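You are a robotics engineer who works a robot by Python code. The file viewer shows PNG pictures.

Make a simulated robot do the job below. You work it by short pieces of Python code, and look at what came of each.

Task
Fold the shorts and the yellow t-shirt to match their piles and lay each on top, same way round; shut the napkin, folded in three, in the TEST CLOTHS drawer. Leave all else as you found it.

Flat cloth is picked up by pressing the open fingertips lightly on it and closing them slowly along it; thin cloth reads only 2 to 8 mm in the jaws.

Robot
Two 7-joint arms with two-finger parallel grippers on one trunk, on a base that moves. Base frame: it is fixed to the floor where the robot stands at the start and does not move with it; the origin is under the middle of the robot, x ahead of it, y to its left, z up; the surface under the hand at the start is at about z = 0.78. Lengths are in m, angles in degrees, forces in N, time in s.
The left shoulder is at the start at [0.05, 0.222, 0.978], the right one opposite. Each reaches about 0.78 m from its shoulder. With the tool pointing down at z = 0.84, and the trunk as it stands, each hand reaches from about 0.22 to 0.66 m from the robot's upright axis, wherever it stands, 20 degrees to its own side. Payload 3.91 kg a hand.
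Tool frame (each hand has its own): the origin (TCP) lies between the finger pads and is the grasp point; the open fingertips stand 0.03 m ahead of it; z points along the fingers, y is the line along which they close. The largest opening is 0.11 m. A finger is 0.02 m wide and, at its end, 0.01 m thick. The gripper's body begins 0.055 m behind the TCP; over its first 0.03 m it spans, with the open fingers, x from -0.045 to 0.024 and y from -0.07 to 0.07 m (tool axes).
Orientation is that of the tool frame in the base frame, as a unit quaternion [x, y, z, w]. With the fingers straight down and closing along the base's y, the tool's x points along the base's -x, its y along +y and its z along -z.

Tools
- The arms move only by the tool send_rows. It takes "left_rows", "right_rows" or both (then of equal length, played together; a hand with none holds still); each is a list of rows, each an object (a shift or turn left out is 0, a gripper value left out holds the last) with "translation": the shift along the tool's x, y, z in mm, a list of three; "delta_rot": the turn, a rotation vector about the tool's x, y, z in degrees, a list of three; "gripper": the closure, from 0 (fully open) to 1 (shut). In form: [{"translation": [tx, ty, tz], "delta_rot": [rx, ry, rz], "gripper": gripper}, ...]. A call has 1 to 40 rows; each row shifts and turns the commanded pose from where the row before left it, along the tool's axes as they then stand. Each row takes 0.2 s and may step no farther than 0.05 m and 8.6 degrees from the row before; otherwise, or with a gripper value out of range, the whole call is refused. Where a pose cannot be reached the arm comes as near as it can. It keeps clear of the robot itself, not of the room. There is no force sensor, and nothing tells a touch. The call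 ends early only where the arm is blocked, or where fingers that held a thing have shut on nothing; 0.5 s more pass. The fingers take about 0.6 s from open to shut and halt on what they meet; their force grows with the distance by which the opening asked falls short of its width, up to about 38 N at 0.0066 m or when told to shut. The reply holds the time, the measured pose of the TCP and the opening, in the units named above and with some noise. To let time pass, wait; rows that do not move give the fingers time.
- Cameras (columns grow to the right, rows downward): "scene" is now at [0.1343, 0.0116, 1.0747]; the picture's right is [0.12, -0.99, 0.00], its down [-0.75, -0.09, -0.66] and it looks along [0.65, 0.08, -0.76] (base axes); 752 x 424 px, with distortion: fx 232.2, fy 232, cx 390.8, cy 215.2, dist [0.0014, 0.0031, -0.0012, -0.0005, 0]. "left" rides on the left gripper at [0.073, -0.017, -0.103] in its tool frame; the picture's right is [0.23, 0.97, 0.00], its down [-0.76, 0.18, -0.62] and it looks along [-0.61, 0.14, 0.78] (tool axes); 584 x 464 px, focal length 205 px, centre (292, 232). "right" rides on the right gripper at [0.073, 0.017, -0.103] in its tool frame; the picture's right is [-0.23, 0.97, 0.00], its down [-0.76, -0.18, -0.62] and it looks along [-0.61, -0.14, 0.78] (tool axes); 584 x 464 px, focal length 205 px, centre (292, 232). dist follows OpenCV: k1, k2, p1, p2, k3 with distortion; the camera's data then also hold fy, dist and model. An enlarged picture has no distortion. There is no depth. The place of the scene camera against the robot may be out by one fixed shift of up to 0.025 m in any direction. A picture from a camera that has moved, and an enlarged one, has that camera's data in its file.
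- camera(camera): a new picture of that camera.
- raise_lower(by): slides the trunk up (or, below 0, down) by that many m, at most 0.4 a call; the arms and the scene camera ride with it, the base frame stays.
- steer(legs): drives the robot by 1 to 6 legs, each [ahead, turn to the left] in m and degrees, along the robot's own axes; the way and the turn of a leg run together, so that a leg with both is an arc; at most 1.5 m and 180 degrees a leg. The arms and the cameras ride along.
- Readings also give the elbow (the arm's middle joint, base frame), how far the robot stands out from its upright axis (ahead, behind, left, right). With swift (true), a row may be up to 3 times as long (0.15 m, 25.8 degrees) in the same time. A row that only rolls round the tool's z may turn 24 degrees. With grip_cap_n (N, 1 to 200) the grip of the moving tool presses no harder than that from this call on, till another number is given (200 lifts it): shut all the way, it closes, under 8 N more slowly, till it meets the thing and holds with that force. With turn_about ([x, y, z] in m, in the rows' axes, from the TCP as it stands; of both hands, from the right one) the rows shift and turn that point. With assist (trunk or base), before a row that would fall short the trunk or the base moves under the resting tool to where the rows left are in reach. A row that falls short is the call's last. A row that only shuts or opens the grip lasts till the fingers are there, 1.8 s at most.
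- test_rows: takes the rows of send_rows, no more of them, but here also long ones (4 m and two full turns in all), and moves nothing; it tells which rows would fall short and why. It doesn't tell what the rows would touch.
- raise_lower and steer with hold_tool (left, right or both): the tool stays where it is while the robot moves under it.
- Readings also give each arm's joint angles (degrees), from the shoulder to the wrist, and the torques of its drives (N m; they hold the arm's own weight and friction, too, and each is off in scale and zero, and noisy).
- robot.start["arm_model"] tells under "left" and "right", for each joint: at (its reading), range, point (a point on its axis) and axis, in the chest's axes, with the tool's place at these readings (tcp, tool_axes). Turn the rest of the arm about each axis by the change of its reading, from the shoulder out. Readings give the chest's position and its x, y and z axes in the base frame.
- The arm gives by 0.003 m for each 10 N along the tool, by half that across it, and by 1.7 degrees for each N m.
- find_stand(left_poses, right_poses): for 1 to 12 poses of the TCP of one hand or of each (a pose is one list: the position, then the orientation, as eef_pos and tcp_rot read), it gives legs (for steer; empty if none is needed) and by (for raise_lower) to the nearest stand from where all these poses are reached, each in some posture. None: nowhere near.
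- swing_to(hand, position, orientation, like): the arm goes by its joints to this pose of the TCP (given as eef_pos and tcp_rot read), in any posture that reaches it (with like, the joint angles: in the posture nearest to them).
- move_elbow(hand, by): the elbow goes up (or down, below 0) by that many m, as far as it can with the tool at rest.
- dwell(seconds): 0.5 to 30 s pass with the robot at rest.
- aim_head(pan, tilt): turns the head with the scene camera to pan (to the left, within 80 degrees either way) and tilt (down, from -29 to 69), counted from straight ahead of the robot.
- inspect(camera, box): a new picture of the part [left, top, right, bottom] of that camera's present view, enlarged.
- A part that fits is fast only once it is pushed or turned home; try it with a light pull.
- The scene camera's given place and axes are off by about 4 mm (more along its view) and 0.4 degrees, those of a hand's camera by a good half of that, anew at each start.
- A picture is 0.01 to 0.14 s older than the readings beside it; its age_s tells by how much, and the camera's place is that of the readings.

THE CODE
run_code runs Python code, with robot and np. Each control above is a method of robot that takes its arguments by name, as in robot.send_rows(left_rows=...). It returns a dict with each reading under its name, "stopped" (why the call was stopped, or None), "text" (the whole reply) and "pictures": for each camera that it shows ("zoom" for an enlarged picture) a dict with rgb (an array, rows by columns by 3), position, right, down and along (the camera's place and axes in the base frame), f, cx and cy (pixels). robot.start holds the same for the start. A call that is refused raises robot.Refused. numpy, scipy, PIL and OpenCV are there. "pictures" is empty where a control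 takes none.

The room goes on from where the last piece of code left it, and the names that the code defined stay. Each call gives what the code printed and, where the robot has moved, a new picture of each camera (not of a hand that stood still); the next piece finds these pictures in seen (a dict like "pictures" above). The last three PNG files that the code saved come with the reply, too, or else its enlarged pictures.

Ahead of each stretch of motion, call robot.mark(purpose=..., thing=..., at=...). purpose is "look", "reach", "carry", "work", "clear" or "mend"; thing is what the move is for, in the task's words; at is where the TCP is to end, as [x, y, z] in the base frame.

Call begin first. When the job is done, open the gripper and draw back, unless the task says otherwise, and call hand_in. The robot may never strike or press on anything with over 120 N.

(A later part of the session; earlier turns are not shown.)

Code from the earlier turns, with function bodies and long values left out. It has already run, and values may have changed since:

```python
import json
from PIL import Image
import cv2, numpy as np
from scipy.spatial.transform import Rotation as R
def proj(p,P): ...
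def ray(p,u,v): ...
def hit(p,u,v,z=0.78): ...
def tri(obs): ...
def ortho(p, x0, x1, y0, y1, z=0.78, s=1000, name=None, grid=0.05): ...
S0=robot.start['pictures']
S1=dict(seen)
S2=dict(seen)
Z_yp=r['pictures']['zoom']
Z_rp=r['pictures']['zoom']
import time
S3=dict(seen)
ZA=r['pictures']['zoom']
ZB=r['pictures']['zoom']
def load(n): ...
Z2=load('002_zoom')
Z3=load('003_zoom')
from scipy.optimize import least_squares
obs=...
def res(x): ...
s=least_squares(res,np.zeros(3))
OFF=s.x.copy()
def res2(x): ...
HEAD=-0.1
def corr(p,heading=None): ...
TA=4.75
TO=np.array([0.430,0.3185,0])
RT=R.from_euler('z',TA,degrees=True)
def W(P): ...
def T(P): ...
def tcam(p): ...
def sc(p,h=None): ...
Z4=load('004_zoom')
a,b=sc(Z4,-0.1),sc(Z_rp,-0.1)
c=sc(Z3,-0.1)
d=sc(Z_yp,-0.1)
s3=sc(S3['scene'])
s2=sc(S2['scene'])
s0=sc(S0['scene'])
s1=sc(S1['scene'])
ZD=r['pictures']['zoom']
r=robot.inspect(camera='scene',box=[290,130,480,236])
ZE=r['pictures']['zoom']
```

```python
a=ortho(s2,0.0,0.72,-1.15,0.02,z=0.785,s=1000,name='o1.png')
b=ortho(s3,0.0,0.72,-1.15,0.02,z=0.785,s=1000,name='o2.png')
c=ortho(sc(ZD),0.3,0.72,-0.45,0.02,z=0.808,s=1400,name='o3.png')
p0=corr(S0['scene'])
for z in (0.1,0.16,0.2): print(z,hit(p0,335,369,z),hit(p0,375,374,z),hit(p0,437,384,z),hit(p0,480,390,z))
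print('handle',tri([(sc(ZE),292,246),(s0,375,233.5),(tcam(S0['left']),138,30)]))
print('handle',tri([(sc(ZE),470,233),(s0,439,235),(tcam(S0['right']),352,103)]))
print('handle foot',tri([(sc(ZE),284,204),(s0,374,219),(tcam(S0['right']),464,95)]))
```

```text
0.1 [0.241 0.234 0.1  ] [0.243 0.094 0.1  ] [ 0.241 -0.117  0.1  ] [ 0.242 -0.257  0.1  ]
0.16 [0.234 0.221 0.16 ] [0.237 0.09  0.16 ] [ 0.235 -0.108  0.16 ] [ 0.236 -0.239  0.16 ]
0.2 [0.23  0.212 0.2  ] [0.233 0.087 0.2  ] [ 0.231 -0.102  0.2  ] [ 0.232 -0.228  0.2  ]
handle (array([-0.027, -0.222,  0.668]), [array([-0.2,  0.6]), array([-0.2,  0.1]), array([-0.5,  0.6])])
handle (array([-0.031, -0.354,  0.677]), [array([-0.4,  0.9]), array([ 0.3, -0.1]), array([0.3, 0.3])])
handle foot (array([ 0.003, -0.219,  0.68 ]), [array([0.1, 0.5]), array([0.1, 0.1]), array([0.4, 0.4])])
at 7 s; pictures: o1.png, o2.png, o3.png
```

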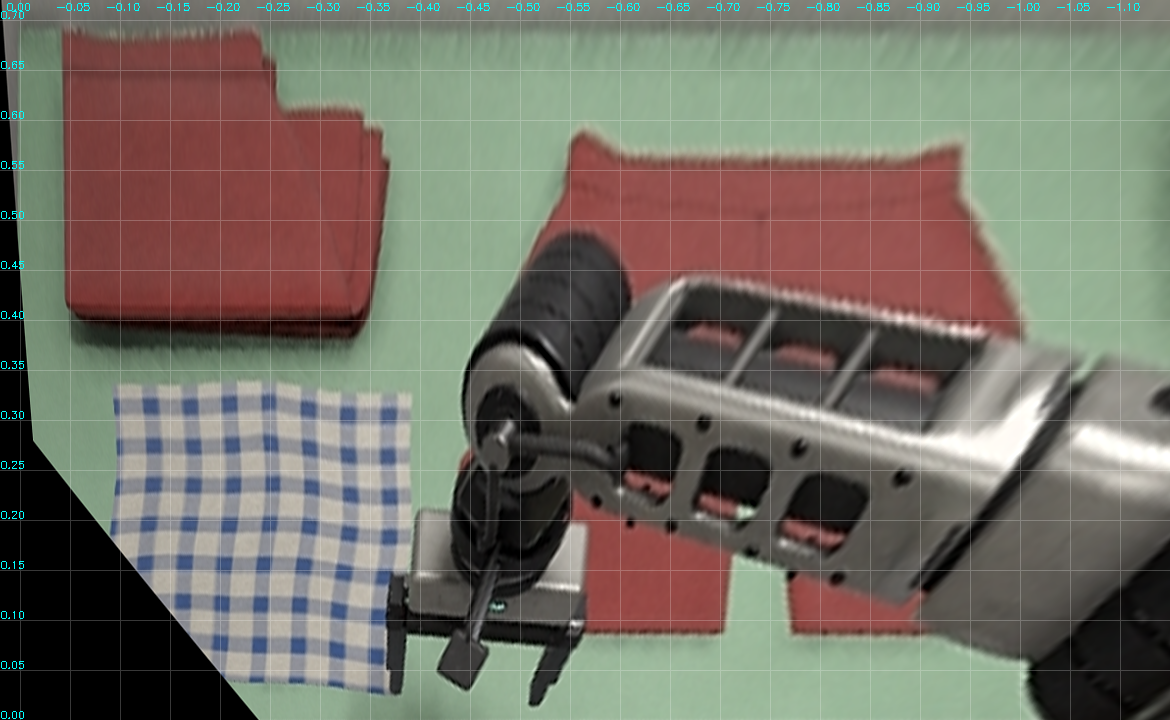

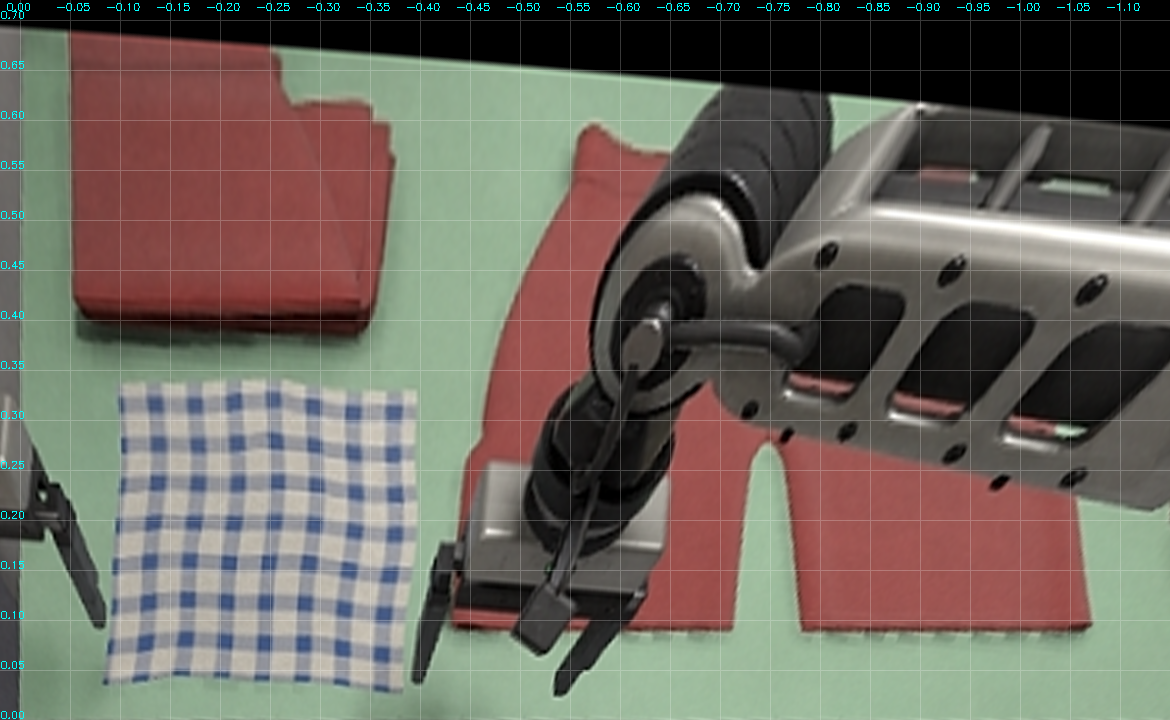

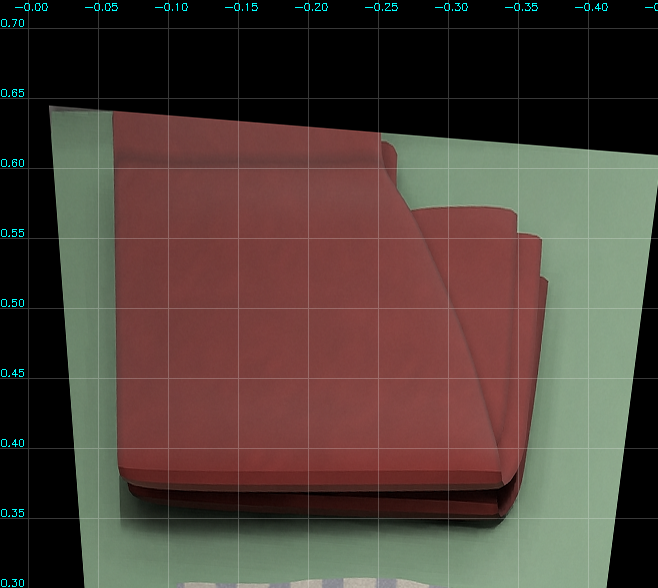

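```python
AM=robot.start['arm_model']
def fk(h,q):
    m=AM[h]; Rm=np.eye(3); t=np.zeros(3); pts=[]
    for i in range(7):
        p=np.array(m['point'][i]); a=np.array(m['axis'][i]); a=a/np.linalg.norm(a)
        pts.append(Rm@p+t)
        Ri=R.from_rotvec(a*np.radians(q[i]-m['at'][i])).as_matrix()
        t=t+Rm@(p-Ri@p); Rm=Rm@Ri
    return Rm@np.array(m['tcp'])+t, Rm@np.array(m['tool_axes']).T, np.array(pts)
print(fk('left',r0q:=[74.6, 46.4, -98.9, 80.7, -97.7, 68.4, -143.2]))
def tool(yaw=0,pitch=0,roll=0):
    """table-frame orientation: fingers down closing along Y; yaw about Z; pitch: tips lean forward(+X of hand); roll: tips lean left"""
    return R.from_euler('z',yaw,degrees=True)*R.from_euler('x',roll,degrees=True)*R.from_euler('y',-pitch,degrees=True)*R.from_quat([0,1,0,0])
print(tool(0,30,0).apply([0,0,1]),tool(0,0,30).apply([0,0,1]))
def ik(h,P,Rt,stand,q0,w=0.002):
    # stand=(X,Y,heading in table frame, chest z)
    Rs=R.from_euler('z',stand[2],degrees=True)
    p=Rs.inv().apply(np.array(P)-[stand[0],stand[1],stand[3]]); Rg=(Rs.inv()*Rt)
    rg=np.array(AM[h]['range']); q0=np.clip(q0,rg[:,0]+3.1,rg[:,1]-3.1)
    def f(q):
        a,b,_=fk(h,q); return np.r_[(a-p)*100,(R.from_matrix(b)*Rg.inv()).as_rotvec()*20,(q-q0)*w]
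    s=least_squares(f,q0,bounds=(rg[:,0]+3,rg[:,1]-3),max_nfev=60)
    a,b,pts=fk(h,s.x)
    return s.x,np.linalg.norm(s.fun[:6]),Rs.apply(pts)+[stand[0],stand[1],stand[3]]
def wdist(h,tip,Rt,stand):
    Rs=R.from_euler('z',stand[2],degrees=True)
    sh=Rs.apply([0.05,0.222 if h=='left' else -0.222,0])+[stand[0],stand[1],stand[3]]
    return np.linalg.norm(np.array(tip)-0.22*Rt.apply([0,0,1])-sh)
for hd in (0,-15,-25,-35,-45):
  for Yc in (-0.65,-0.7,-0.75,-0.8,-0.85):
    st=(-0.2,Yc,hd,1.03)
    print(hd,Yc,np.round([wdist('left',(0.52,-0.575,0.78),tool(0,30,0),st),wdist('left',(0.52,-0.915,0.79),tool(0,35,0),st),wdist('right',(0.125,-0.455,0.78),tool(0,15,0),st),wdist('right',(0.125,-1.04,0.79),tool(0,0,20),st)],3))
```

```text
(array([ 0.488,  0.28 , -0.359]), array([[-1.   , -0.004,  0.003],
       [-0.004,  1.   , -0.003],
       [-0.003, -0.003, -1.   ]]), array([[ 0.05 ,  0.158,  0.   ],
       [ 0.05 ,  0.222,  0.   ],
       [ 0.109,  0.287, -0.016],
       [ 0.261,  0.424, -0.061],
       [ 0.341,  0.389, -0.097],
       [ 0.487,  0.281, -0.169],
       [ 0.487,  0.28 , -0.224]]))
[ 0.5    0.    -0.866] [ 0.     0.5   -0.866]
0 -0.65 [0.582 0.732 0.472 0.369]
0 -0.7 [0.571 0.7   0.517 0.338]
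0 -0.75 [0.565 0.67  0.562 0.312]
0 -0.8 [0.563 0.643 0.609 0.292]
0 -0.85 [0.566 0.618 0.655 0.28 ]
-15 -0.65 [0.523 0.678 0.507 0.412]
-15 -0.7 [0.513 0.644 0.549 0.385]
-15 -0.75 [0.508 0.613 0.593 0.363]
-15 -0.8 [0.508 0.585 0.637 0.347]
-15 -0.85 [0.513 0.559 0.682 0.338]
-25 -0.65 [0.486 0.639 0.525 0.447]
-25 -0.7 [0.478 0.605 0.566 0.422]
-25 -0.75 [0.475 0.574 0.608 0.401]
-25 -0.8 [0.477 0.545 0.651 0.386]
-25 -0.85 [0.484 0.52  0.695 0.377]
-35 -0.65 [0.452 0.6   0.54  0.485]
-35 -0.7 [0.447 0.566 0.578 0.461]
-35 -0.75 [0.446 0.535 0.619 0.441]
-35 -0.8 [0.451 0.507 0.66  0.426]
-35 -0.85 [0.462 0.482 0.703 0.416]
-45 -0.65 [0.424 0.561 0.551 0.524]
-45 -0.7 [0.422 0.527 0.587 0.5  ]
-45 -0.75 [0.425 0.497 0.625 0.48 ]
-45 -0.8 [0.434 0.47  0.665 0.464]
-45 -0.85 [0.449 0.447 0.706 0.454]
at 7 s; pictures: none, as the robot has not moved
```

```python
def pose_w(tip,Rt):
    tcp=np.array(tip)-0.03*Rt.apply([0,0,1]); return list(map(float,W(tcp)))+list(map(float,(RT*Rt).as_quat()))
def drive(st,legs):
    x,y,h=st
    for a,t in legs:
        if abs(t)<1e-6: x+=a*np.cos(np.radians(h)); y+=a*np.sin(np.radians(h))
        else:
            rr=a/np.radians(t); x+=rr*(np.sin(np.radians(h+t))-np.sin(np.radians(h))); y+=-rr*(np.cos(np.radians(h+t))-np.cos(np.radians(h)))
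        h+=t
    return np.array([x,y,h])
st0=np.r_[T([-0.0002,-0.0012,0])[:2],-0.1-TA]
for X in (0.55,0.6,0.64,0.68,0.72,0.8):
    r=robot.find_stand(left_poses=[pose_w((X,-0.08,1.05),tool(0,70))],right_poses=[pose_w((X,-0.33,1.05),tool(0,70))])
    print(X,r['text'].replace('\n',' | '))
    if r.get('legs') is not None: print('   ',drive(st0,r['legs']))
```

```text
0.55 legs: [[0.0, -14.0], [0.3092, 0.0], [0.0, 29.0]] | by: -0.3
    [-0.163 -0.383 10.15 ]
0.6 legs: None | by: None
0.64 legs: None | by: None
0.68 legs: None | by: None
0.72 legs: None | by: None
0.8 legs: None | by: None
at 7 s; pictures: scene
```

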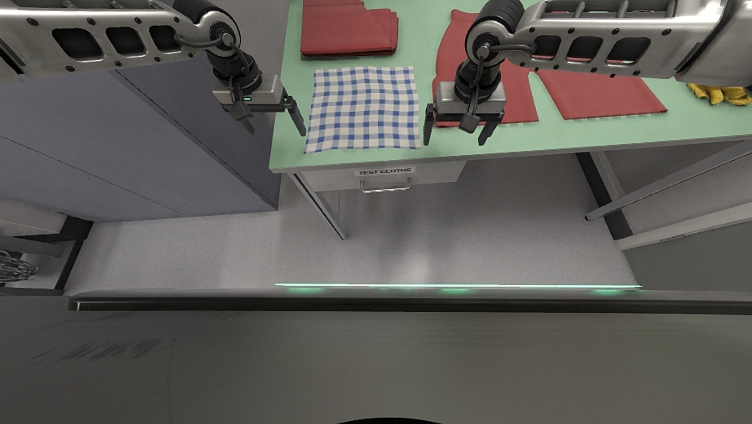

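```python
t0=time.time()
for Y,Z in ((-0.75,1.05),(-0.2,1.05),(-0.75,1.2)):
  for X in (0.56,0.6,0.63,0.66):
    r=robot.find_stand(left_poses=[pose_w((X,Y+0.14,Z),tool(0,88))],right_poses=[pose_w((X,Y-0.14,Z),tool(0,88))])
    print(X,Y,Z,drive(st0,r['legs']) if r.get('legs') is not None else None, r.get('by'))
print(time.time()-t0)
```

```text
0.56 -0.75 1.05 [-0.188 -0.682 -4.85 ] -0.2
0.6 -0.75 1.05 [-0.132 -0.913 -4.85 ] -0.1
0.63 -0.75 1.05 None None
0.66 -0.75 1.05 None None
0.56 -0.2 1.05 [-0.163 -0.383 10.15 ] -0.3
0.6 -0.2 1.05 [-0.163 -0.383 10.15 ] -0.3
0.63 -0.2 1.05 None None
0.66 -0.2 1.05 None None
0.56 -0.75 1.2 [-0.188 -0.682 -4.85 ] 0.0
0.6 -0.75 1.2 [-0.132 -0.913 -4.85 ] -0.1
0.63 -0.75 1.2 None None
0.66 -0.75 1.2 None None
4.168891429901123
at 7 s; pictures: scene
```

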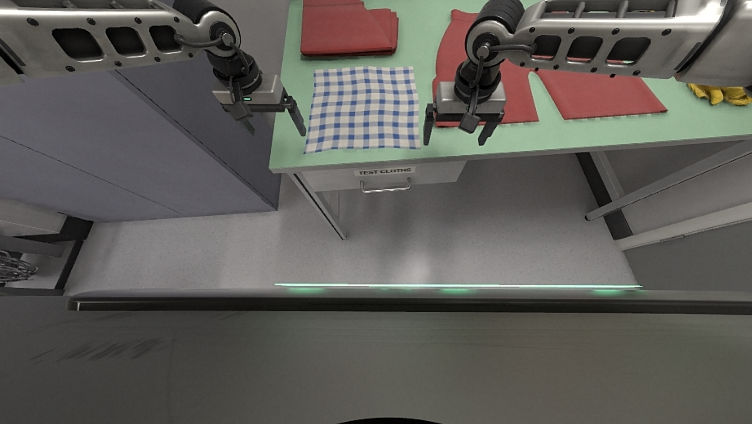

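```python
from scipy.interpolate import PchipInterpolator, CubicHermiteSpline
R0=R.from_quat([0,1,0,0])
ST={'last':r}
CMD={}; GR={'left':0.0,'right':0.0}
def meas(r,h):
    Rt=RT.inv()*R.from_quat(r[h+'_tcp_rot']); tip=T(r[h+'_eef_pos'])+0.03*Rt.apply([0,0,1])
    y,ro,p=(Rt*R0.inv()).as_euler('ZXY',degrees=True)
    return np.r_[tip,y,-p,ro]
def sync(r,hands=('left','right')):
    global HEAD
    ST['last']=r; HEAD=r['robot x, y, heading'][2]
    for h in hands: CMD[h]=meas(r,h)
def stand(r=None):
    r=r or ST['last']; x,y,h=r['robot x, y, heading']
    return np.r_[T([x,y,0])[:2],h-TA,r['chest position'][2]]
def show(r=None):
    r=r or ST['last']
    print('t',r['time'],'stopped',r['stopped'],'stand',stand(r))
    for h in('left','right'):
        print(' ',h,np.round(meas(r,h),4).tolist(),'w',r[h+'_gripper_width'],'elbow',T(r[h+'_elbow']),'q',r[h+'_joint angles'],'tau',r[h+'_joint torques'])
def w2g(w): return float(np.clip(1-w/0.11,0,1))
def spline(h,wps,start=None,g0=None):
    """wps: (time, x,y,z,yaw,pitch,roll, opening or None); fingertip centre in the table frame"""
    P=[np.r_[CMD[h] if start is None else start,GR[h] if g0 is None else g0]]; ts=[0]
    for w in wps:
        g=P[-1][6] if len(w)<8 or w[7] is None else w2g(w[7])
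        ts.append(w[0]); P.append(np.r_[w[1:7],g])
    P=np.array(P); ts=np.array(ts,float)
    d=PchipInterpolator(ts,P).derivative()(ts); d[0]=0; d[-1]=0
    if len(ts)==2 or True:
        d[0]=0.5*(P[1]-P[0])/(ts[1]-ts[0]); d[-1]=0.3*(P[-1]-P[-2])/(ts[-1]-ts[-2])
    n=int(round(ts[-1]/0.2)); return CubicHermiteSpline(ts,P,d)(np.linspace(0,ts[-1],n+1)[1:])
def torows(h,S):
    rows=[]; c=CMD[h]; Rc=tool(*c[3:6]); pc=c[:3]-0.03*Rc.apply([0,0,1])
    for s in S:
        Rn=tool(*s[3:6]); pn=s[:3]-0.03*Rn.apply([0,0,1])
        rows.append({'translation':(Rc.inv().apply(pn-pc)*1000).tolist(),'delta_rot':np.degrees((Rc.inv()*Rn).as_rotvec()).tolist(),'gripper':float(np.clip(s[6],0,1))})
        Rc,pc=Rn,pn
    return rows
def prep(left,right):
    S={h:(spline(h,w) if isinstance(w,list) else w) for h,w in(('left',left),('right',right)) if w is not None}
    n=max(len(s) for s in S.values())
    return {h:np.vstack([s]+[s[-1:]]*(n-len(s))) for h,s in S.items()},n
def test(left=None,right=None):
    S,n=prep(left,right)
    rows={h:torows(h,s) for h,s in S.items()}
    for h in rows: print(h,len(rows[h]),'max step mm',round(max(np.linalg.norm(x['translation']) for x in rows[h]),1),'deg',round(max(np.linalg.norm(x['delta_rot']) for x in rows[h]),1))
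    if n>40:
        k=int(np.ceil(n/40)); idx=sorted(set(list(range(k-1,n,k))+[n-1]))[-40:]
        rows={h:torows(h,s[idx]) for h,s in S.items()}
    r=robot.test_rows(**{h+'_rows':v for h,v in rows.items()}); print(r['text']); return r
def go(left=None,right=None,quiet=False,**kw):
    S,n=prep(left,right)
    for i in range(0,n,40):
        r=robot.send_rows(**{h+'_rows':torows(h,s[i:i+40]) for h,s in S.items()},**kw)
        ST['last']=r; bad=False
        for h,s in S.items():
            e=s[i:i+40][-1]; CMD[h]=e[:6].copy(); GR[h]=float(np.clip(e[6],0,1)); m=meas(r,h)
            if np.linalg.norm(m[:3]-e[:3])>0.008 or r['stopped']:
                print('OFF',h,m-e[:6]); CMD[h]=m; bad=True
        if bad: print(r['text'][:600]); break
    if not quiet: show(r)
    return r
def segd(a,b,c,d):
    t=np.linspace(0,1,12)[:,None]; return np.min(np.linalg.norm((a+t*(b-a))[:,None]-(c+t*(d-c))[None],axis=2))
qL0=np.array([74.6,46.4,-98.9,80.7,-97.7,68.4,-143.2]);qR0=np.array([72.7,31.3,-95.0,90.9,-105.4,76.6,-117.8])
def evalpath(st,L,Rr,qL=None,qR=None):
    qL=qL0 if qL is None else qL; qR=qR0 if qR is None else qR
    for l,rr in zip(L,Rr):
        o=[]
        Rl=tool(*l[3:6]);Rq=tool(*rr[3:6])
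        qL,eL,pL=ik('left',np.array(l[:3])-0.03*Rl.apply([0,0,1]),Rl,st,qL); qR,eR,pR=ik('right',np.array(rr[:3])-0.03*Rq.apply([0,0,1]),Rq,st,qR)
        A=[pL[1],pL[3],pL[5],np.array(l[:3])];B=[pR[1],pR[3],pR[5],np.array(rr[:3])]
        dm=min(segd(A[i],A[i+1],B[j],B[j+1]) for i in range(3) for j in range(3))
        print('  L %.3f e%.2f'%(wdist('left',l[:3],Rl,st),eL),np.round(qL).astype(int),' R %.3f e%.2f'%(wdist('right',rr[:3],Rq,st),eR),np.round(qR).astype(int),'gap %.2f'%dm)
L=[(0.515,-0.565,0.78,-10,25,0),(0.515,-0.745,0.92,0,30,0),(0.515,-0.925,0.795,-5,38,0)]
Rr=[(0.125,-0.455,0.78,30,25,0),(0.125,-0.745,1.0,0,10,0),(0.125,-1.035,0.795,-25,0,20)]
for st in [(-0.18,-0.72,-20,1.08),(-0.19,-0.72,-28,1.08),(-0.19,-0.70,-28,1.12),(-0.19,-0.68,-35,1.12)]:
    print(st); evalpath(st,L,Rr)
```

```text
(-0.18, -0.72, -20, 1.08)
  L 0.491 e0.00 [  81   54  -95   74 -107   56 -143]  R 0.521 e8.77 [  39  -20  -90   93 -159   76 -129] gap 0.18
  L 0.511 e0.00 [  95   28  -94   67 -111   76 -118]  R 0.383 e0.00 [ 93  -4 -66 106 -90 112 -91] gap 0.23
  L 0.593 e0.49 [  79  -17  -99    8 -117   51 -126]  R 0.350 e0.00 [  60   62  -69  115  -93   74 -126] gap 0.31
(-0.19, -0.72, -28, 1.08)
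  L 0.476 e0.00 [  79   66  -95   80 -108   55 -141]  R 0.537 e10.75 [  33  -20  -91   93 -161   70 -137] gap 0.18
  L 0.489 e0.00 [  95   41  -93   75 -113   78 -115]  R 0.412 e0.00 [  92  -12  -65   99  -94  112 -100] gap 0.22
  L 0.569 e0.00 [  81    5  -99   36 -124   59 -111]  R 0.388 e0.00 [  57   45  -63  105  -98   83 -130] gap 0.32
(-0.19, -0.7, -28, 1.12)
  L 0.486 e0.00 [  76   61  -96   76 -110   50 -138]  R 0.530 e8.66 [  32  -20  -92   89 -161   70 -138] gap 0.20
  L 0.497 e0.00 [  91   37  -94   72 -115   74 -113]  R 0.391 e0.00 [  85   -8  -68  104 -100  112 -101] gap 0.23
  L 0.591 e0.36 [  75  -10  -99    8 -119   49 -122]  R 0.407 e0.00 [  53   46  -62  100 -101   79 -137] gap 0.31
(-0.19, -0.68, -35, 1.12)
  L 0.467 e0.00 [  75   71  -97   82 -112   50 -132]  R 0.524 e8.67 [  29  -20  -93   90 -161   70 -144] gap 0.20
  L 0.479 e0.00 [  91   46  -94   78 -117   76 -109]  R 0.403 e0.00 [  84  -11  -67  101 -102  112 -109] gap 0.23
  L 0.578 e0.00 [  77    5  -99   28 -125   55 -109]  R 0.442 e0.00 [  54   35  -61   90 -103   84 -144] gap 0.32
at 7 s; pictures: none, as the robot has not moved
```

```python
def feas(h,p,st,q=None):
    q=(qL0 if h=='left' else qR0) if q is None else q
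    Rt=tool(*p[3:6]); q,e,pts=ik(h,np.array(p[:3])-0.03*Rt.apply([0,0,1]),Rt,st,q)
    return '%.3f e%.1f j2 %3d'%(wdist(h,p[:3],Rt,st),e,q[1])
for hd in (5,0,-10,-20,-30):
  for Yc in (-0.58,-0.64,-0.7):
    st=(-0.16,Yc,hd,1.06)
    print(hd,Yc,'| Rstart',feas('right',(0.125,-0.455,0.78,35,25,0),st),'| Lstart',feas('left',(0.51,-0.565,0.78,-10,30,0),st),'| Lend',feas('left',(0.51,-0.925,0.795,-15,45,0),st),'| Rend',feas('right',(0.125,-1.035,0.795,-25,0,20),st))
```

```text
5 -0.58 | Rstart 0.330 e0.0 j2   1 | Lstart 0.572 e0.0 j2  -7 | Lend 0.730 e16.5 j2 -19 | Rend 0.362 e0.0 j2 117
5 -0.64 | Rstart 0.384 e0.0 j2  -9 | Lstart 0.554 e0.0 j2   3 | Lend 0.687 e12.0 j2 -19 | Rend 0.313 e0.0 j2 117
5 -0.7 | Rstart 0.439 e0.0 j2 -19 | Lstart 0.543 e0.0 j2  13 | Lend 0.648 e7.8 j2 -19 | Rend 0.268 e0.0 j2 113
0 -0.58 | Rstart 0.343 e0.0 j2  -2 | Lstart 0.552 e0.0 j2   3 | Lend 0.714 e14.0 j2 -19 | Rend 0.368 e0.0 j2 108
0 -0.64 | Rstart 0.396 e0.0 j2 -13 | Lstart 0.535 e0.0 j2  13 | Lend 0.671 e9.6 j2 -19 | Rend 0.321 e0.0 j2 108
0 -0.7 | Rstart 0.450 e1.4 j2 -19 | Lstart 0.524 e0.0 j2  22 | Lend 0.631 e5.5 j2 -19 | Rend 0.278 e0.0 j2 104
-10 -0.58 | Rstart 0.368 e0.0 j2 -10 | Lstart 0.513 e0.0 j2  21 | Lend 0.681 e9.3 j2 -19 | Rend 0.387 e0.0 j2  91
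-10 -0.64 | Rstart 0.418 e0.3 j2 -19 | Lstart 0.496 e0.0 j2  31 | Lend 0.637 e5.1 j2 -19 | Rend 0.343 e0.0 j2  90
-10 -0.7 | Rstart 0.470 e4.5 j2 -19 | Lstart 0.485 e0.0 j2  40 | Lend 0.595 e1.2 j2 -19 | Rend 0.305 e0.0 j2  86
-20 -0.58 | Rstart 0.389 e0.0 j2 -18 | Lstart 0.475 e0.0 j2  39 | Lend 0.645 e5.1 j2 -19 | Rend 0.414 e0.0 j2  74
-20 -0.64 | Rstart 0.437 e3.0 j2 -19 | Lstart 0.458 e0.0 j2  49 | Lend 0.600 e1.2 j2 -19 | Rend 0.373 e0.0 j2  72
-20 -0.7 | Rstart 0.487 e7.2 j2 -19 | Lstart 0.449 e0.0 j2  57 | Lend 0.558 e0.0 j2  -1 | Rend 0.338 e0.0 j2  69
-30 -0.58 | Rstart 0.408 e1.3 j2 -19 | Lstart 0.438 e0.0 j2  56 | Lend 0.607 e1.7 j2 -17 | Rend 0.447 e0.0 j2  56
-30 -0.64 | Rstart 0.452 e5.3 j2 -19 | Lstart 0.423 e0.0 j2  66 | Lend 0.561 e0.0 j2   1 | Rend 0.408 e0.0 j2  55
-30 -0.7 | Rstart 0.500 e9.3 j2 -19 | Lstart 0.417 e0.0 j2  75 | Lend 0.519 e0.0 j2  17 | Rend 0.375 e0.0 j2  52
at 7 s; pictures: none, as the robot has not moved
```

```python
def plan_legs(goal,a1=0.08,a3=0.08,guess=None,st=None):
    s=stand()[:3] if st is None else st
    d=np.array(goal[:2])-s[:2]; b=np.degrees(np.arctan2(d[1],d[0]))
    x0=guess or [b-s[2],np.linalg.norm(d)-a1-a3,goal[2]-b]
    f=lambda x:(drive(s,[[a1,x[0]],[x[1],0],[a3,x[2]]])-goal)*[1,1,0.01]
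    x=least_squares(f,x0).x
    return [[a1,float(x[0])],[float(x[1]),0.0],[a3,float(x[2])]]
r=robot.camera(camera='scene'); print(r.keys())
ST['last']={'robot x, y, heading':[-0.0002,-0.0012,-0.1],'chest position':[0,0,1.2274]}
legs=plan_legs((-0.185,-0.665,0),0.06,0.06); print(legs)
robot.mark(purpose='reach',thing='shorts',at=W([0.265,-0.79,0.885]).tolist())
t0=time.time()
r=robot.steer(legs=legs); sync(r); show(r)
r=robot.aim_head(pan=0,tilt=50); sync(r); print(time.time()-t0)
```

```text
dict_keys(['stopped', 'text', 'taken', 'pictures'])
[[0.06, -56.83853206374301], [0.3647765175549602, 0.0], [0.06, 61.68853206374301]]
t 15.2 stopped None stand [-0.18  -0.668 -0.05   1.227]
  left [0.3071, -0.3884, 0.8389, 0.0646, 0.1049, -0.2338] w 0.11 elbow [ 0.081 -0.243  1.166] q [74.6, 46.5, -98.9, 80.8, -97.7, 68.5, -143.2] tau [13.39, 0.79, 5.64, 0.19, 0.09, 0.04, 0.08]
  right [0.2682, -0.7902, 0.8557, -0.1642, -0.0, 0.0] w 0.11 elbow [ 0.12  -1.027  1.147] q [72.8, 31.3, -94.9, 91.0, -105.3, 76.7, -117.8] tau [13.79, 0.31, 5.33, 2.01, 0.03, -0.03, -0.02]
4.424556016921997
at 16 s; pictures: scene, right, left
```

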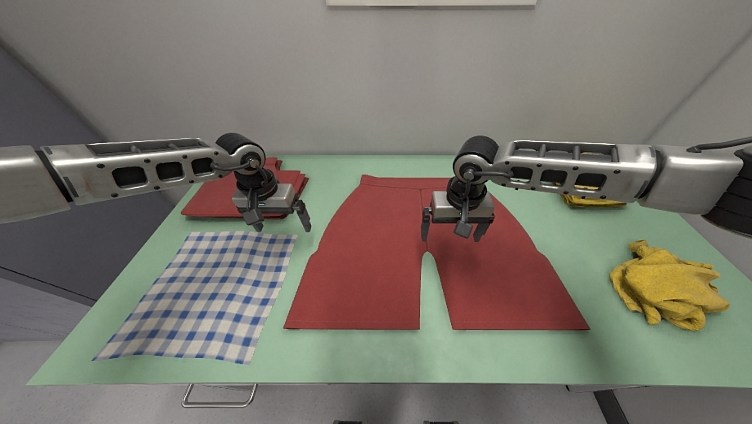

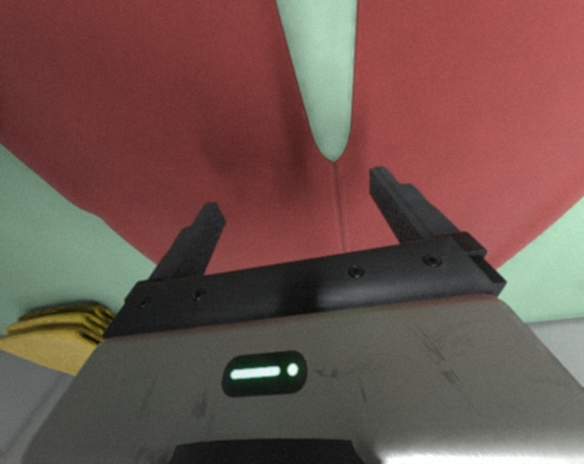

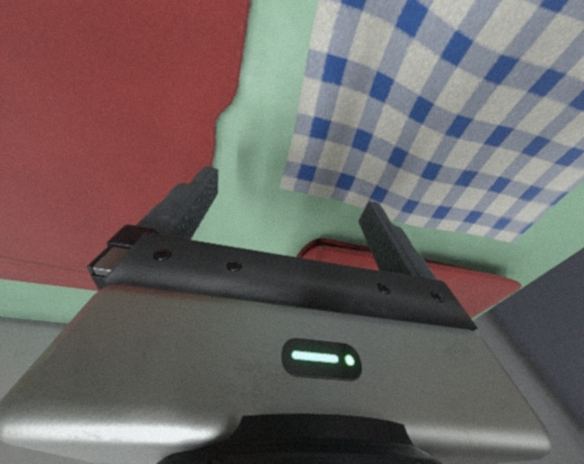

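```python
SA=dict(seen)
def zoom(cam,box):
    p=robot.inspect(camera=cam,box=box)['pictures']['zoom']; return sc(p) if cam=='scene' else tcam(p)
def cam(c='scene'):
    p=robot.camera(camera=c)['pictures'][c]; return sc(p) if c=='scene' else tcam(p)
z1=zoom('scene',[320,165,445,235]); z2=zoom('scene',[260,270,385,340]); z3=zoom('scene',[590,225,752,340])
Image.fromarray(z1['rgb']).save('a.png');Image.fromarray(z3['rgb']).save('b.png')
ortho(sc(SA['scene']),-0.03,0.73,-1.52,0.03,z=0.782,s=900,name='o1.png')
```

```text
at 16 s; pictures: a.png, b.png, o1.png
```

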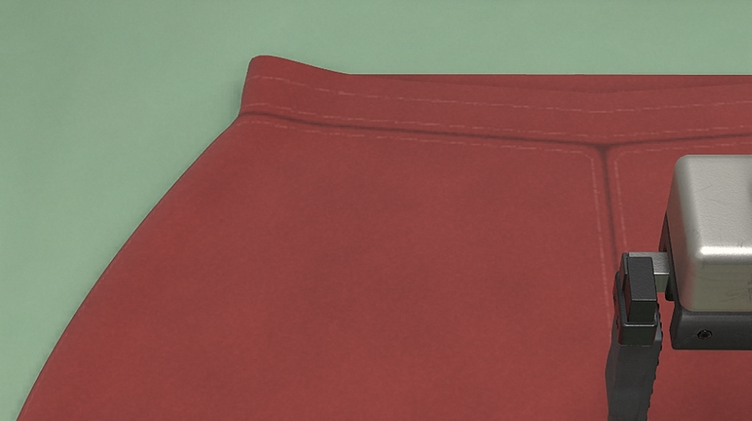

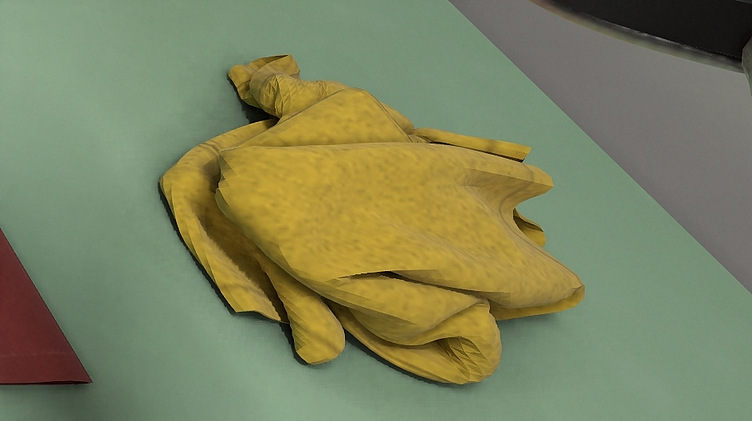

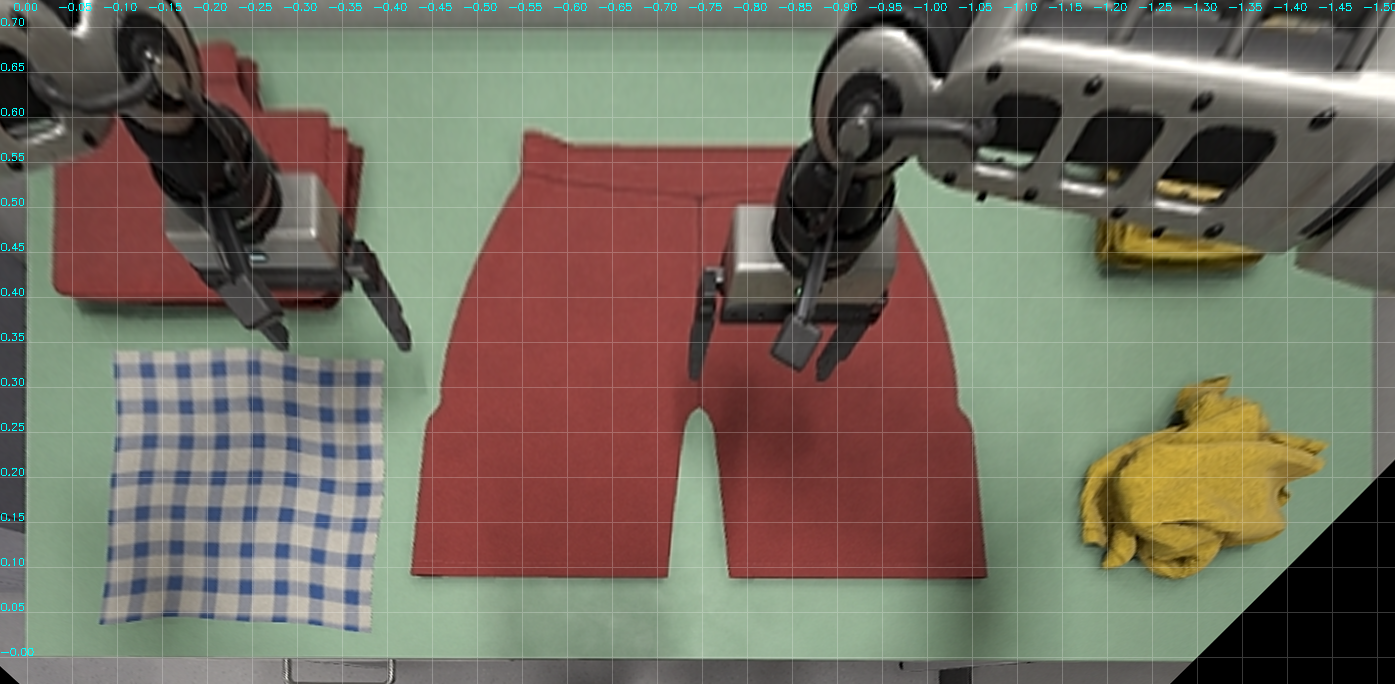

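```python
print(hit(z1,241,113,0.785),hit(z1,250,60,0.795),hit(z1,604,147,0.783))
robot.mark(purpose='reach',thing='shorts',at=W([0.535,-0.568,0.82]).tolist())
r=robot.raise_lower(by=-0.17,hold_tool='both'); sync(r); show(r)
Lw=[(1.8,0.54,-0.568,0.812,0,36,0,0.052)]
Rw=[(1.0,0.17,-0.58,0.85,20,15,0,0.07),(1.8,0.1255,-0.444,0.81,32,25,0,0.052)]
t=test(Lw,Rw)
```

```text
[ 0.532 -0.551  0.785] [ 0.565 -0.554  0.795] [ 0.507 -0.749  0.783]
t 19.4 stopped None stand [-0.18  -0.668 -0.05   1.06 ]
  left [0.3071, -0.3879, 0.8398, 0.0646, 0.1049, -0.2338] w 0.11 elbow [ 0.069 -0.223  1.064] q [91.3, 52.0, -91.9, 90.5, -89.1, 88.9, -141.4] tau [12.02, -1.09, 6.32, -0.29, 0.01, -0.07, 0.01]
  right [0.2684, -0.7903, 0.8566, -0.1642, -0.0, 0.0] w 0.11 elbow [ 0.125 -1.04   1.057] q [89.1, 34.2, -85.7, 98.6, -90.2, 93.8, -115.5] tau [13.12, -0.56, 5.63, 0.37, -0.08, -0.13, -0.04]
left 9 max step mm 40.7 deg 5.2
right 9 max step mm 53.9 deg 5.8
every row is in reach
at 19 s; pictures: scene
```

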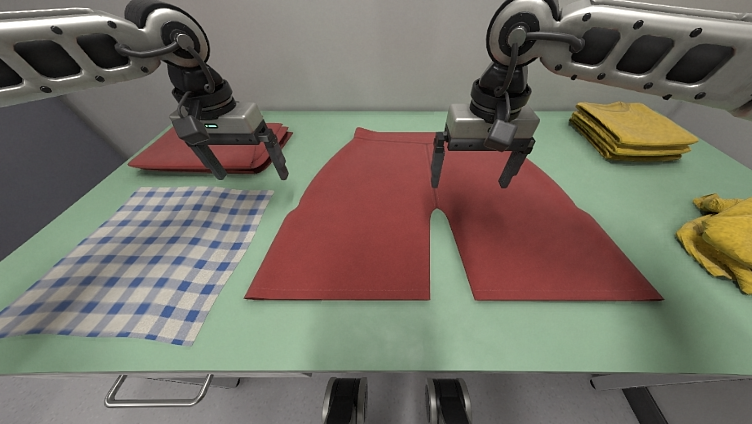

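```python
zy=zoom('scene',[560,85,720,175])
Lw=[(2.2,0.54,-0.568,0.812,0,36,0,0.052)]
Rw=[(1.2,0.17,-0.58,0.85,20,15,0,0.07),(2.2,0.1255,-0.444,0.81,32,25,0,0.052)]
r=go(Lw,Rw)
```

```text
t 22.6 stopped None stand [-0.18  -0.668 -0.05   1.056]
  left [0.5398, -0.5688, 0.8109, 0.0347, 36.1399, -0.1146] w 0.051 elbow [ 0.167 -0.429  1.058] q [91.9, 6.8, -114.8, 43.6, -97.1, 46.8, -132.4] tau [17.36, 0.27, 3.75, -1.89, -0.29, -0.43, 0.12]
  right [0.1259, -0.4438, 0.809, 32.006, 24.9358, -0.0119] w 0.051 elbow [ 0.139 -0.765  1.039] q [86.8, -21.0, -97.0, 91.5, -118.0, 80.8, -96.2] tau [9.49, -0.18, 5.69, 0.63, -0.42, -0.06, 0.05]
at 23 s; pictures: scene, right, left, 049_zoom.png
```

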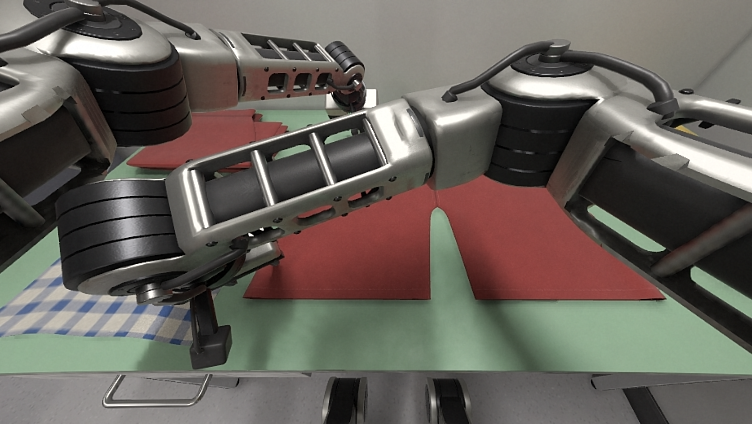

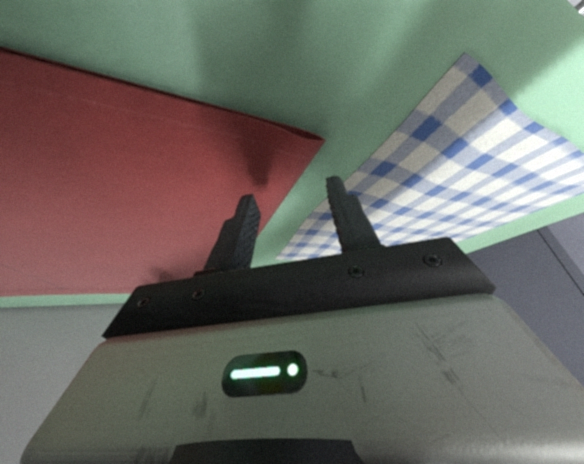

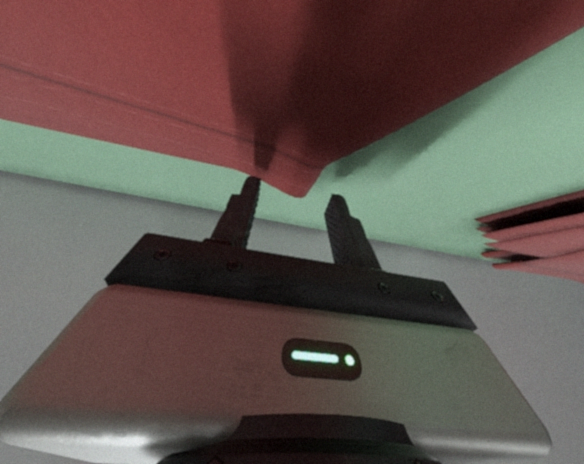

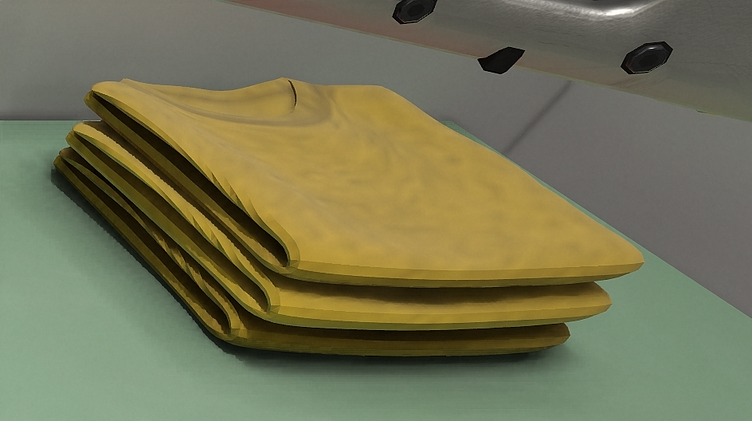

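```python
def mark_pts(p,pts,name,sc_=1):
    im=np.ascontiguousarray(p['rgb']).copy()
    for P in pts:
        u,v=proj(p,np.array(P,float))
        if np.isfinite(u): cv2.circle(im,(int(round(u)),int(round(v))),3,(0,255,255),1)
    Image.fromarray(im).save(name)
def fingers(p,w):
    Rt=tool(*p[3:6]); return [np.array(p[:3])+Rt.apply([sx*0.01,sy*(w/2+d),0]) for sx in(-1,1) for sy in(-1,1) for d in(0,0.01)]
zr=zoom('right',[220,100,380,227]); zl=zoom('left',[215,110,375,237])
mark_pts(zr,fingers((0.1255,-0.444,0.78,32,25,0),0.052)+fingers(CMD['right'],0.052),'a.png')
mark_pts(zl,fingers((0.54,-0.568,0.783,0,36,0),0.052)+fingers(CMD['left'],0.052),'b.png')
cr=tcam(seen['right']);cs=sc(seen['scene'])
print(hit(cr,326,140,0.783),hit(cr,466,53,0.781),hit(cs,244,298,0.783))
print(tri([(cr,466,53),(sc(SA['scene']),250,364)]))
```

```text
[ 0.091 -0.429  0.783] [ 0.027 -0.384  0.781] [ 0.091 -0.429  0.783]
(array([ 0.028, -0.382,  0.779]), [array([-1.2,  1.7]), array([-0.1,  0.4])])
at 23 s; pictures: a.png, b.png
```

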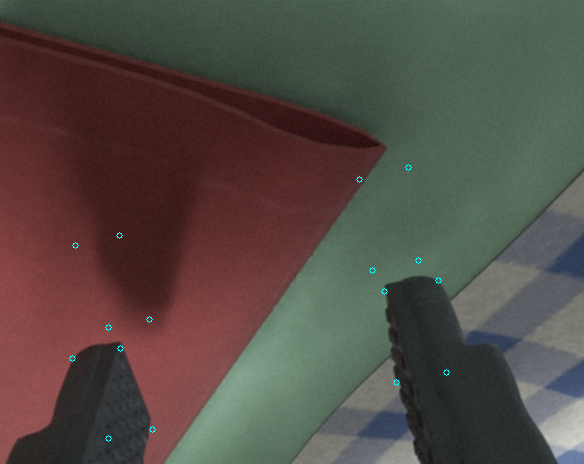

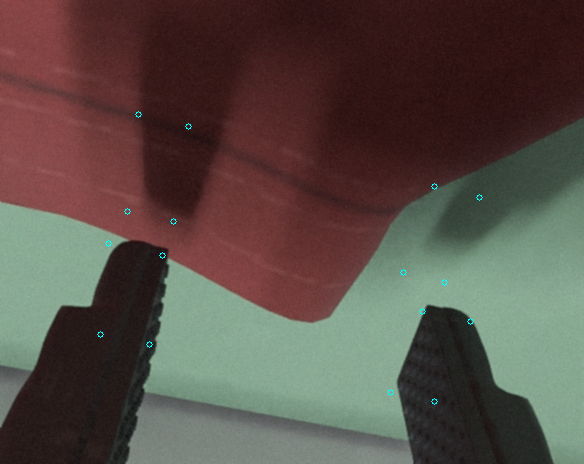

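```python
def jac(h,q):
    p0,_,_=fk(h,q); J=[]
    for i in range(7):
        d=np.array(q,float); d[i]+=0.01; J.append((fk(h,d)[0]-p0)/np.radians(0.01))
    return np.array(J).T
def force(h,r1,r0):
    J=jac(h,r1[h+'_joint angles']); dt=np.array(r1[h+'_joint torques'])-np.array(r0[h+'_joint torques'])
    return -np.linalg.lstsq(J.T,dt,rcond=None)[0]
rh=ST['last']
r=go([(1.0,0.54,-0.569,0.7865,0,36,0)],[(1.0,0.127,-0.445,0.7848,32,25,0)])
for h in('left','right'): print(h,(meas(r,h)-CMD[h])[:3]*1000,force(h,r,rh))
zr=zoom('right',[220,130,380,257]); zl=zoom('left',[215,130,375,257])
```

```text
t 24.1 stopped None stand [-0.18  -0.668 -0.05   1.056]
  left [0.5401, -0.5693, 0.7885, 0.1464, 36.2826, -0.1563] w 0.051 elbow [ 0.168 -0.434  1.043] q [89.1, 5.7, -115.2, 41.2, -98.1, 44.6, -132.2] tau [14.37, -0.48, 3.74, -0.8, 0.0, -0.33, -0.05]
  right [0.1268, -0.4445, 0.7863, 31.9783, 25.1012, -0.3027] w 0.051 elbow [ 0.137 -0.763  1.029] q [84.8, -21.2, -100.3, 90.5, -120.2, 78.6, -95.2] tau [8.75, -1.46, 4.1, 0.27, 0.14, -0.2, 0.1]
left [ 0.104 -0.331  2.017] [-0.354  1.484  4.499]
right [-0.189  0.468  1.534] [ 0.249 -2.794  5.337]
at 24 s; pictures: scene, right, left, 055_zoom.png, 056_zoom.png
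```

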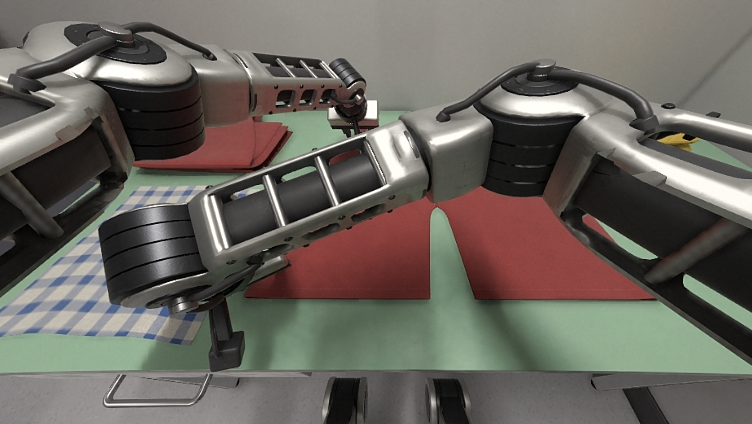

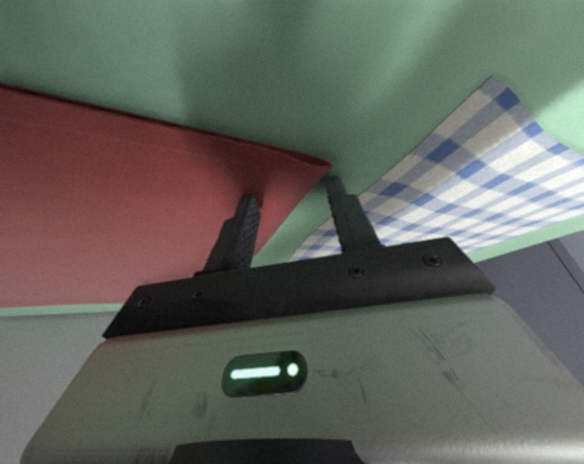

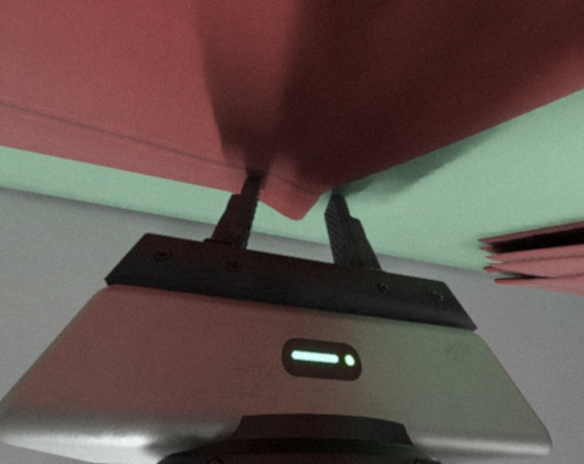

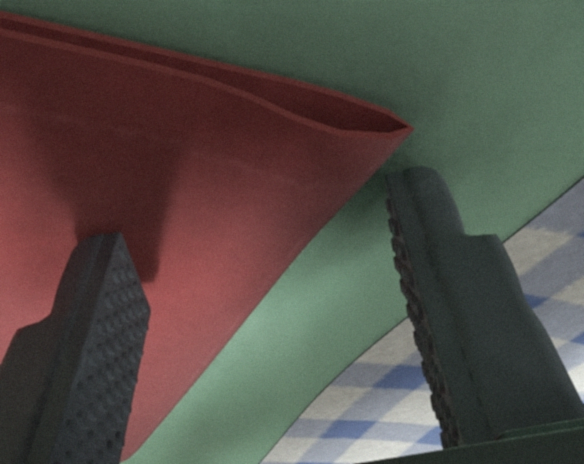

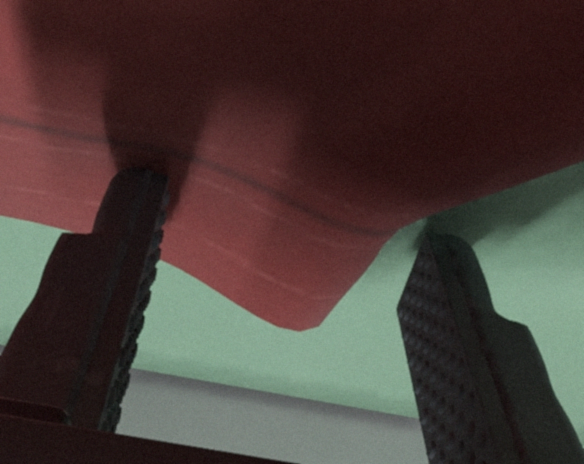

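```python
robot.mark(purpose='work',thing='shorts',at=W([0.52,-0.585,0.81]).tolist())
r=go([(0.2,0.54,-0.569,0.7852,0,36,-2,0.052),(1.8,0.54,-0.586,0.7852,0,36,-1,0.0),(2.2,0.54,-0.586,0.7852,0,36,-1,0.0)],
     [(0.2,0.127,-0.445,0.7835,32,25,-2,0.052),(1.8,0.135,-0.459,0.7835,32,25,-1,0.0),(2.2,0.135,-0.459,0.7835,32,25,-1,0.0)])
for h in('left','right'): print(h,(meas(r,h)-CMD[h])[:3]*1000,force(h,r,rh))
zr=zoom('right',[220,130,380,257]); zl=zoom('left',[215,130,375,257])
```

```text
t 26.4 stopped None stand [-0.18  -0.668 -0.05   1.056]
  left [0.5406, -0.5846, 0.7883, 0.1509, 36.0918, -1.2359] w 0.0083 elbow [ 0.168 -0.446  1.039] q [88.3, 3.4, -114.3, 38.3, -97.2, 44.9, -132.9] tau [13.64, -2.19, 3.46, -1.1, 0.2, -0.49, 0.04]
  right [0.1345, -0.4572, 0.7864, 32.1212, 25.427, -0.8175] w 0.0039 elbow [ 0.143 -0.775  1.031] q [85.5, -18.8, -100.7, 92.9, -120.4, 78.4, -95.3] tau [7.97, -0.61, 2.86, 0.18, 0.39, 0.32, -0.03]
left [0.601 1.415 3.063] [-5.247  4.277  7.569]
right [-0.461  1.808  2.909] [-0.106 -0.536  8.001]
at 26 s; pictures: scene, right, left, 059_zoom.png, 060_zoom.png
```

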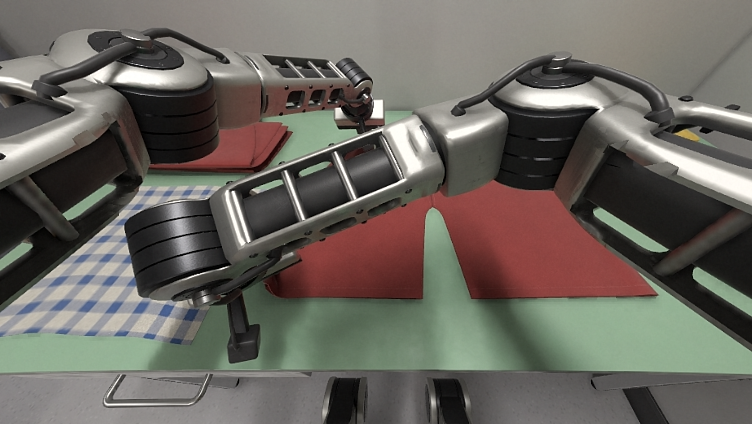

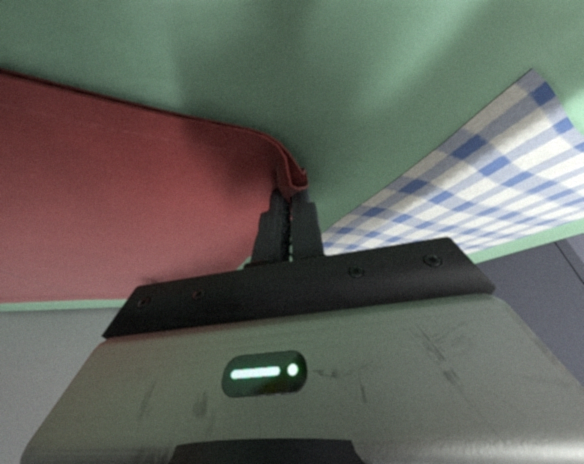

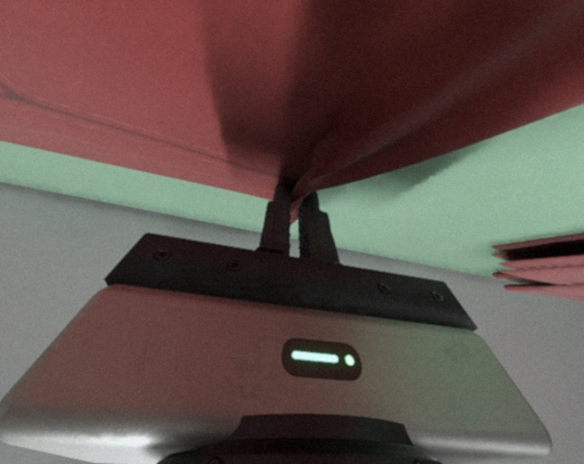

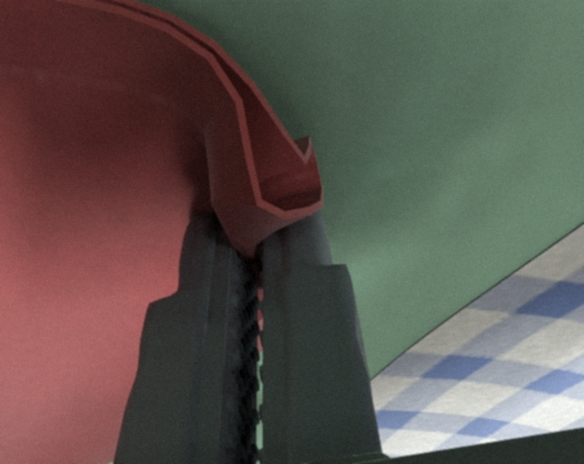

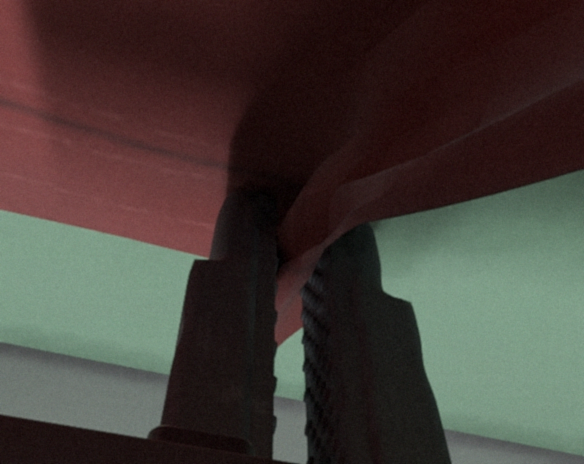

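```python
cs=sc(seen['scene']); print(hit(cs,432,207,0.783),hit(cs,657,295,0.783),hit(cs,423,298,0.783),hit(cs,471,298,0.783))
for Yl,Xl in ((-0.884,0.54),(-0.95,0.54),(-1.0,0.54),(-0.95,0.58)):
  for pt in (20,30,45):
    r=robot.find_stand(left_poses=[pose_w((Xl,Yl,0.8),tool(0,pt,10))],right_poses=[pose_w((0.14,-0.7,0.8),tool(0,0,0))])
    print(Xl,Yl,pt,drive(stand()[:3],r['legs']) if r.get('legs') is not None else None, r.get('by'))
```

```text
[ 0.277 -0.736  0.783] [ 0.094 -1.058  0.783] [ 0.09  -0.701  0.783] [ 0.09  -0.774  0.783]
0.54 -0.884 20 None None
0.54 -0.884 30 None None
0.54 -0.884 45 [ -0.105  -0.743 -15.05 ] -0.2
0.54 -0.95 20 None None
0.54 -0.95 30 None None
0.54 -0.95 45 None None
0.54 -1.0 20 None None
0.54 -1.0 30 None None
0.54 -1.0 45 None None
0.58 -0.95 20 None None
0.58 -0.95 30 None None
0.58 -0.95 45 None None
at 26 s; pictures: scene
```

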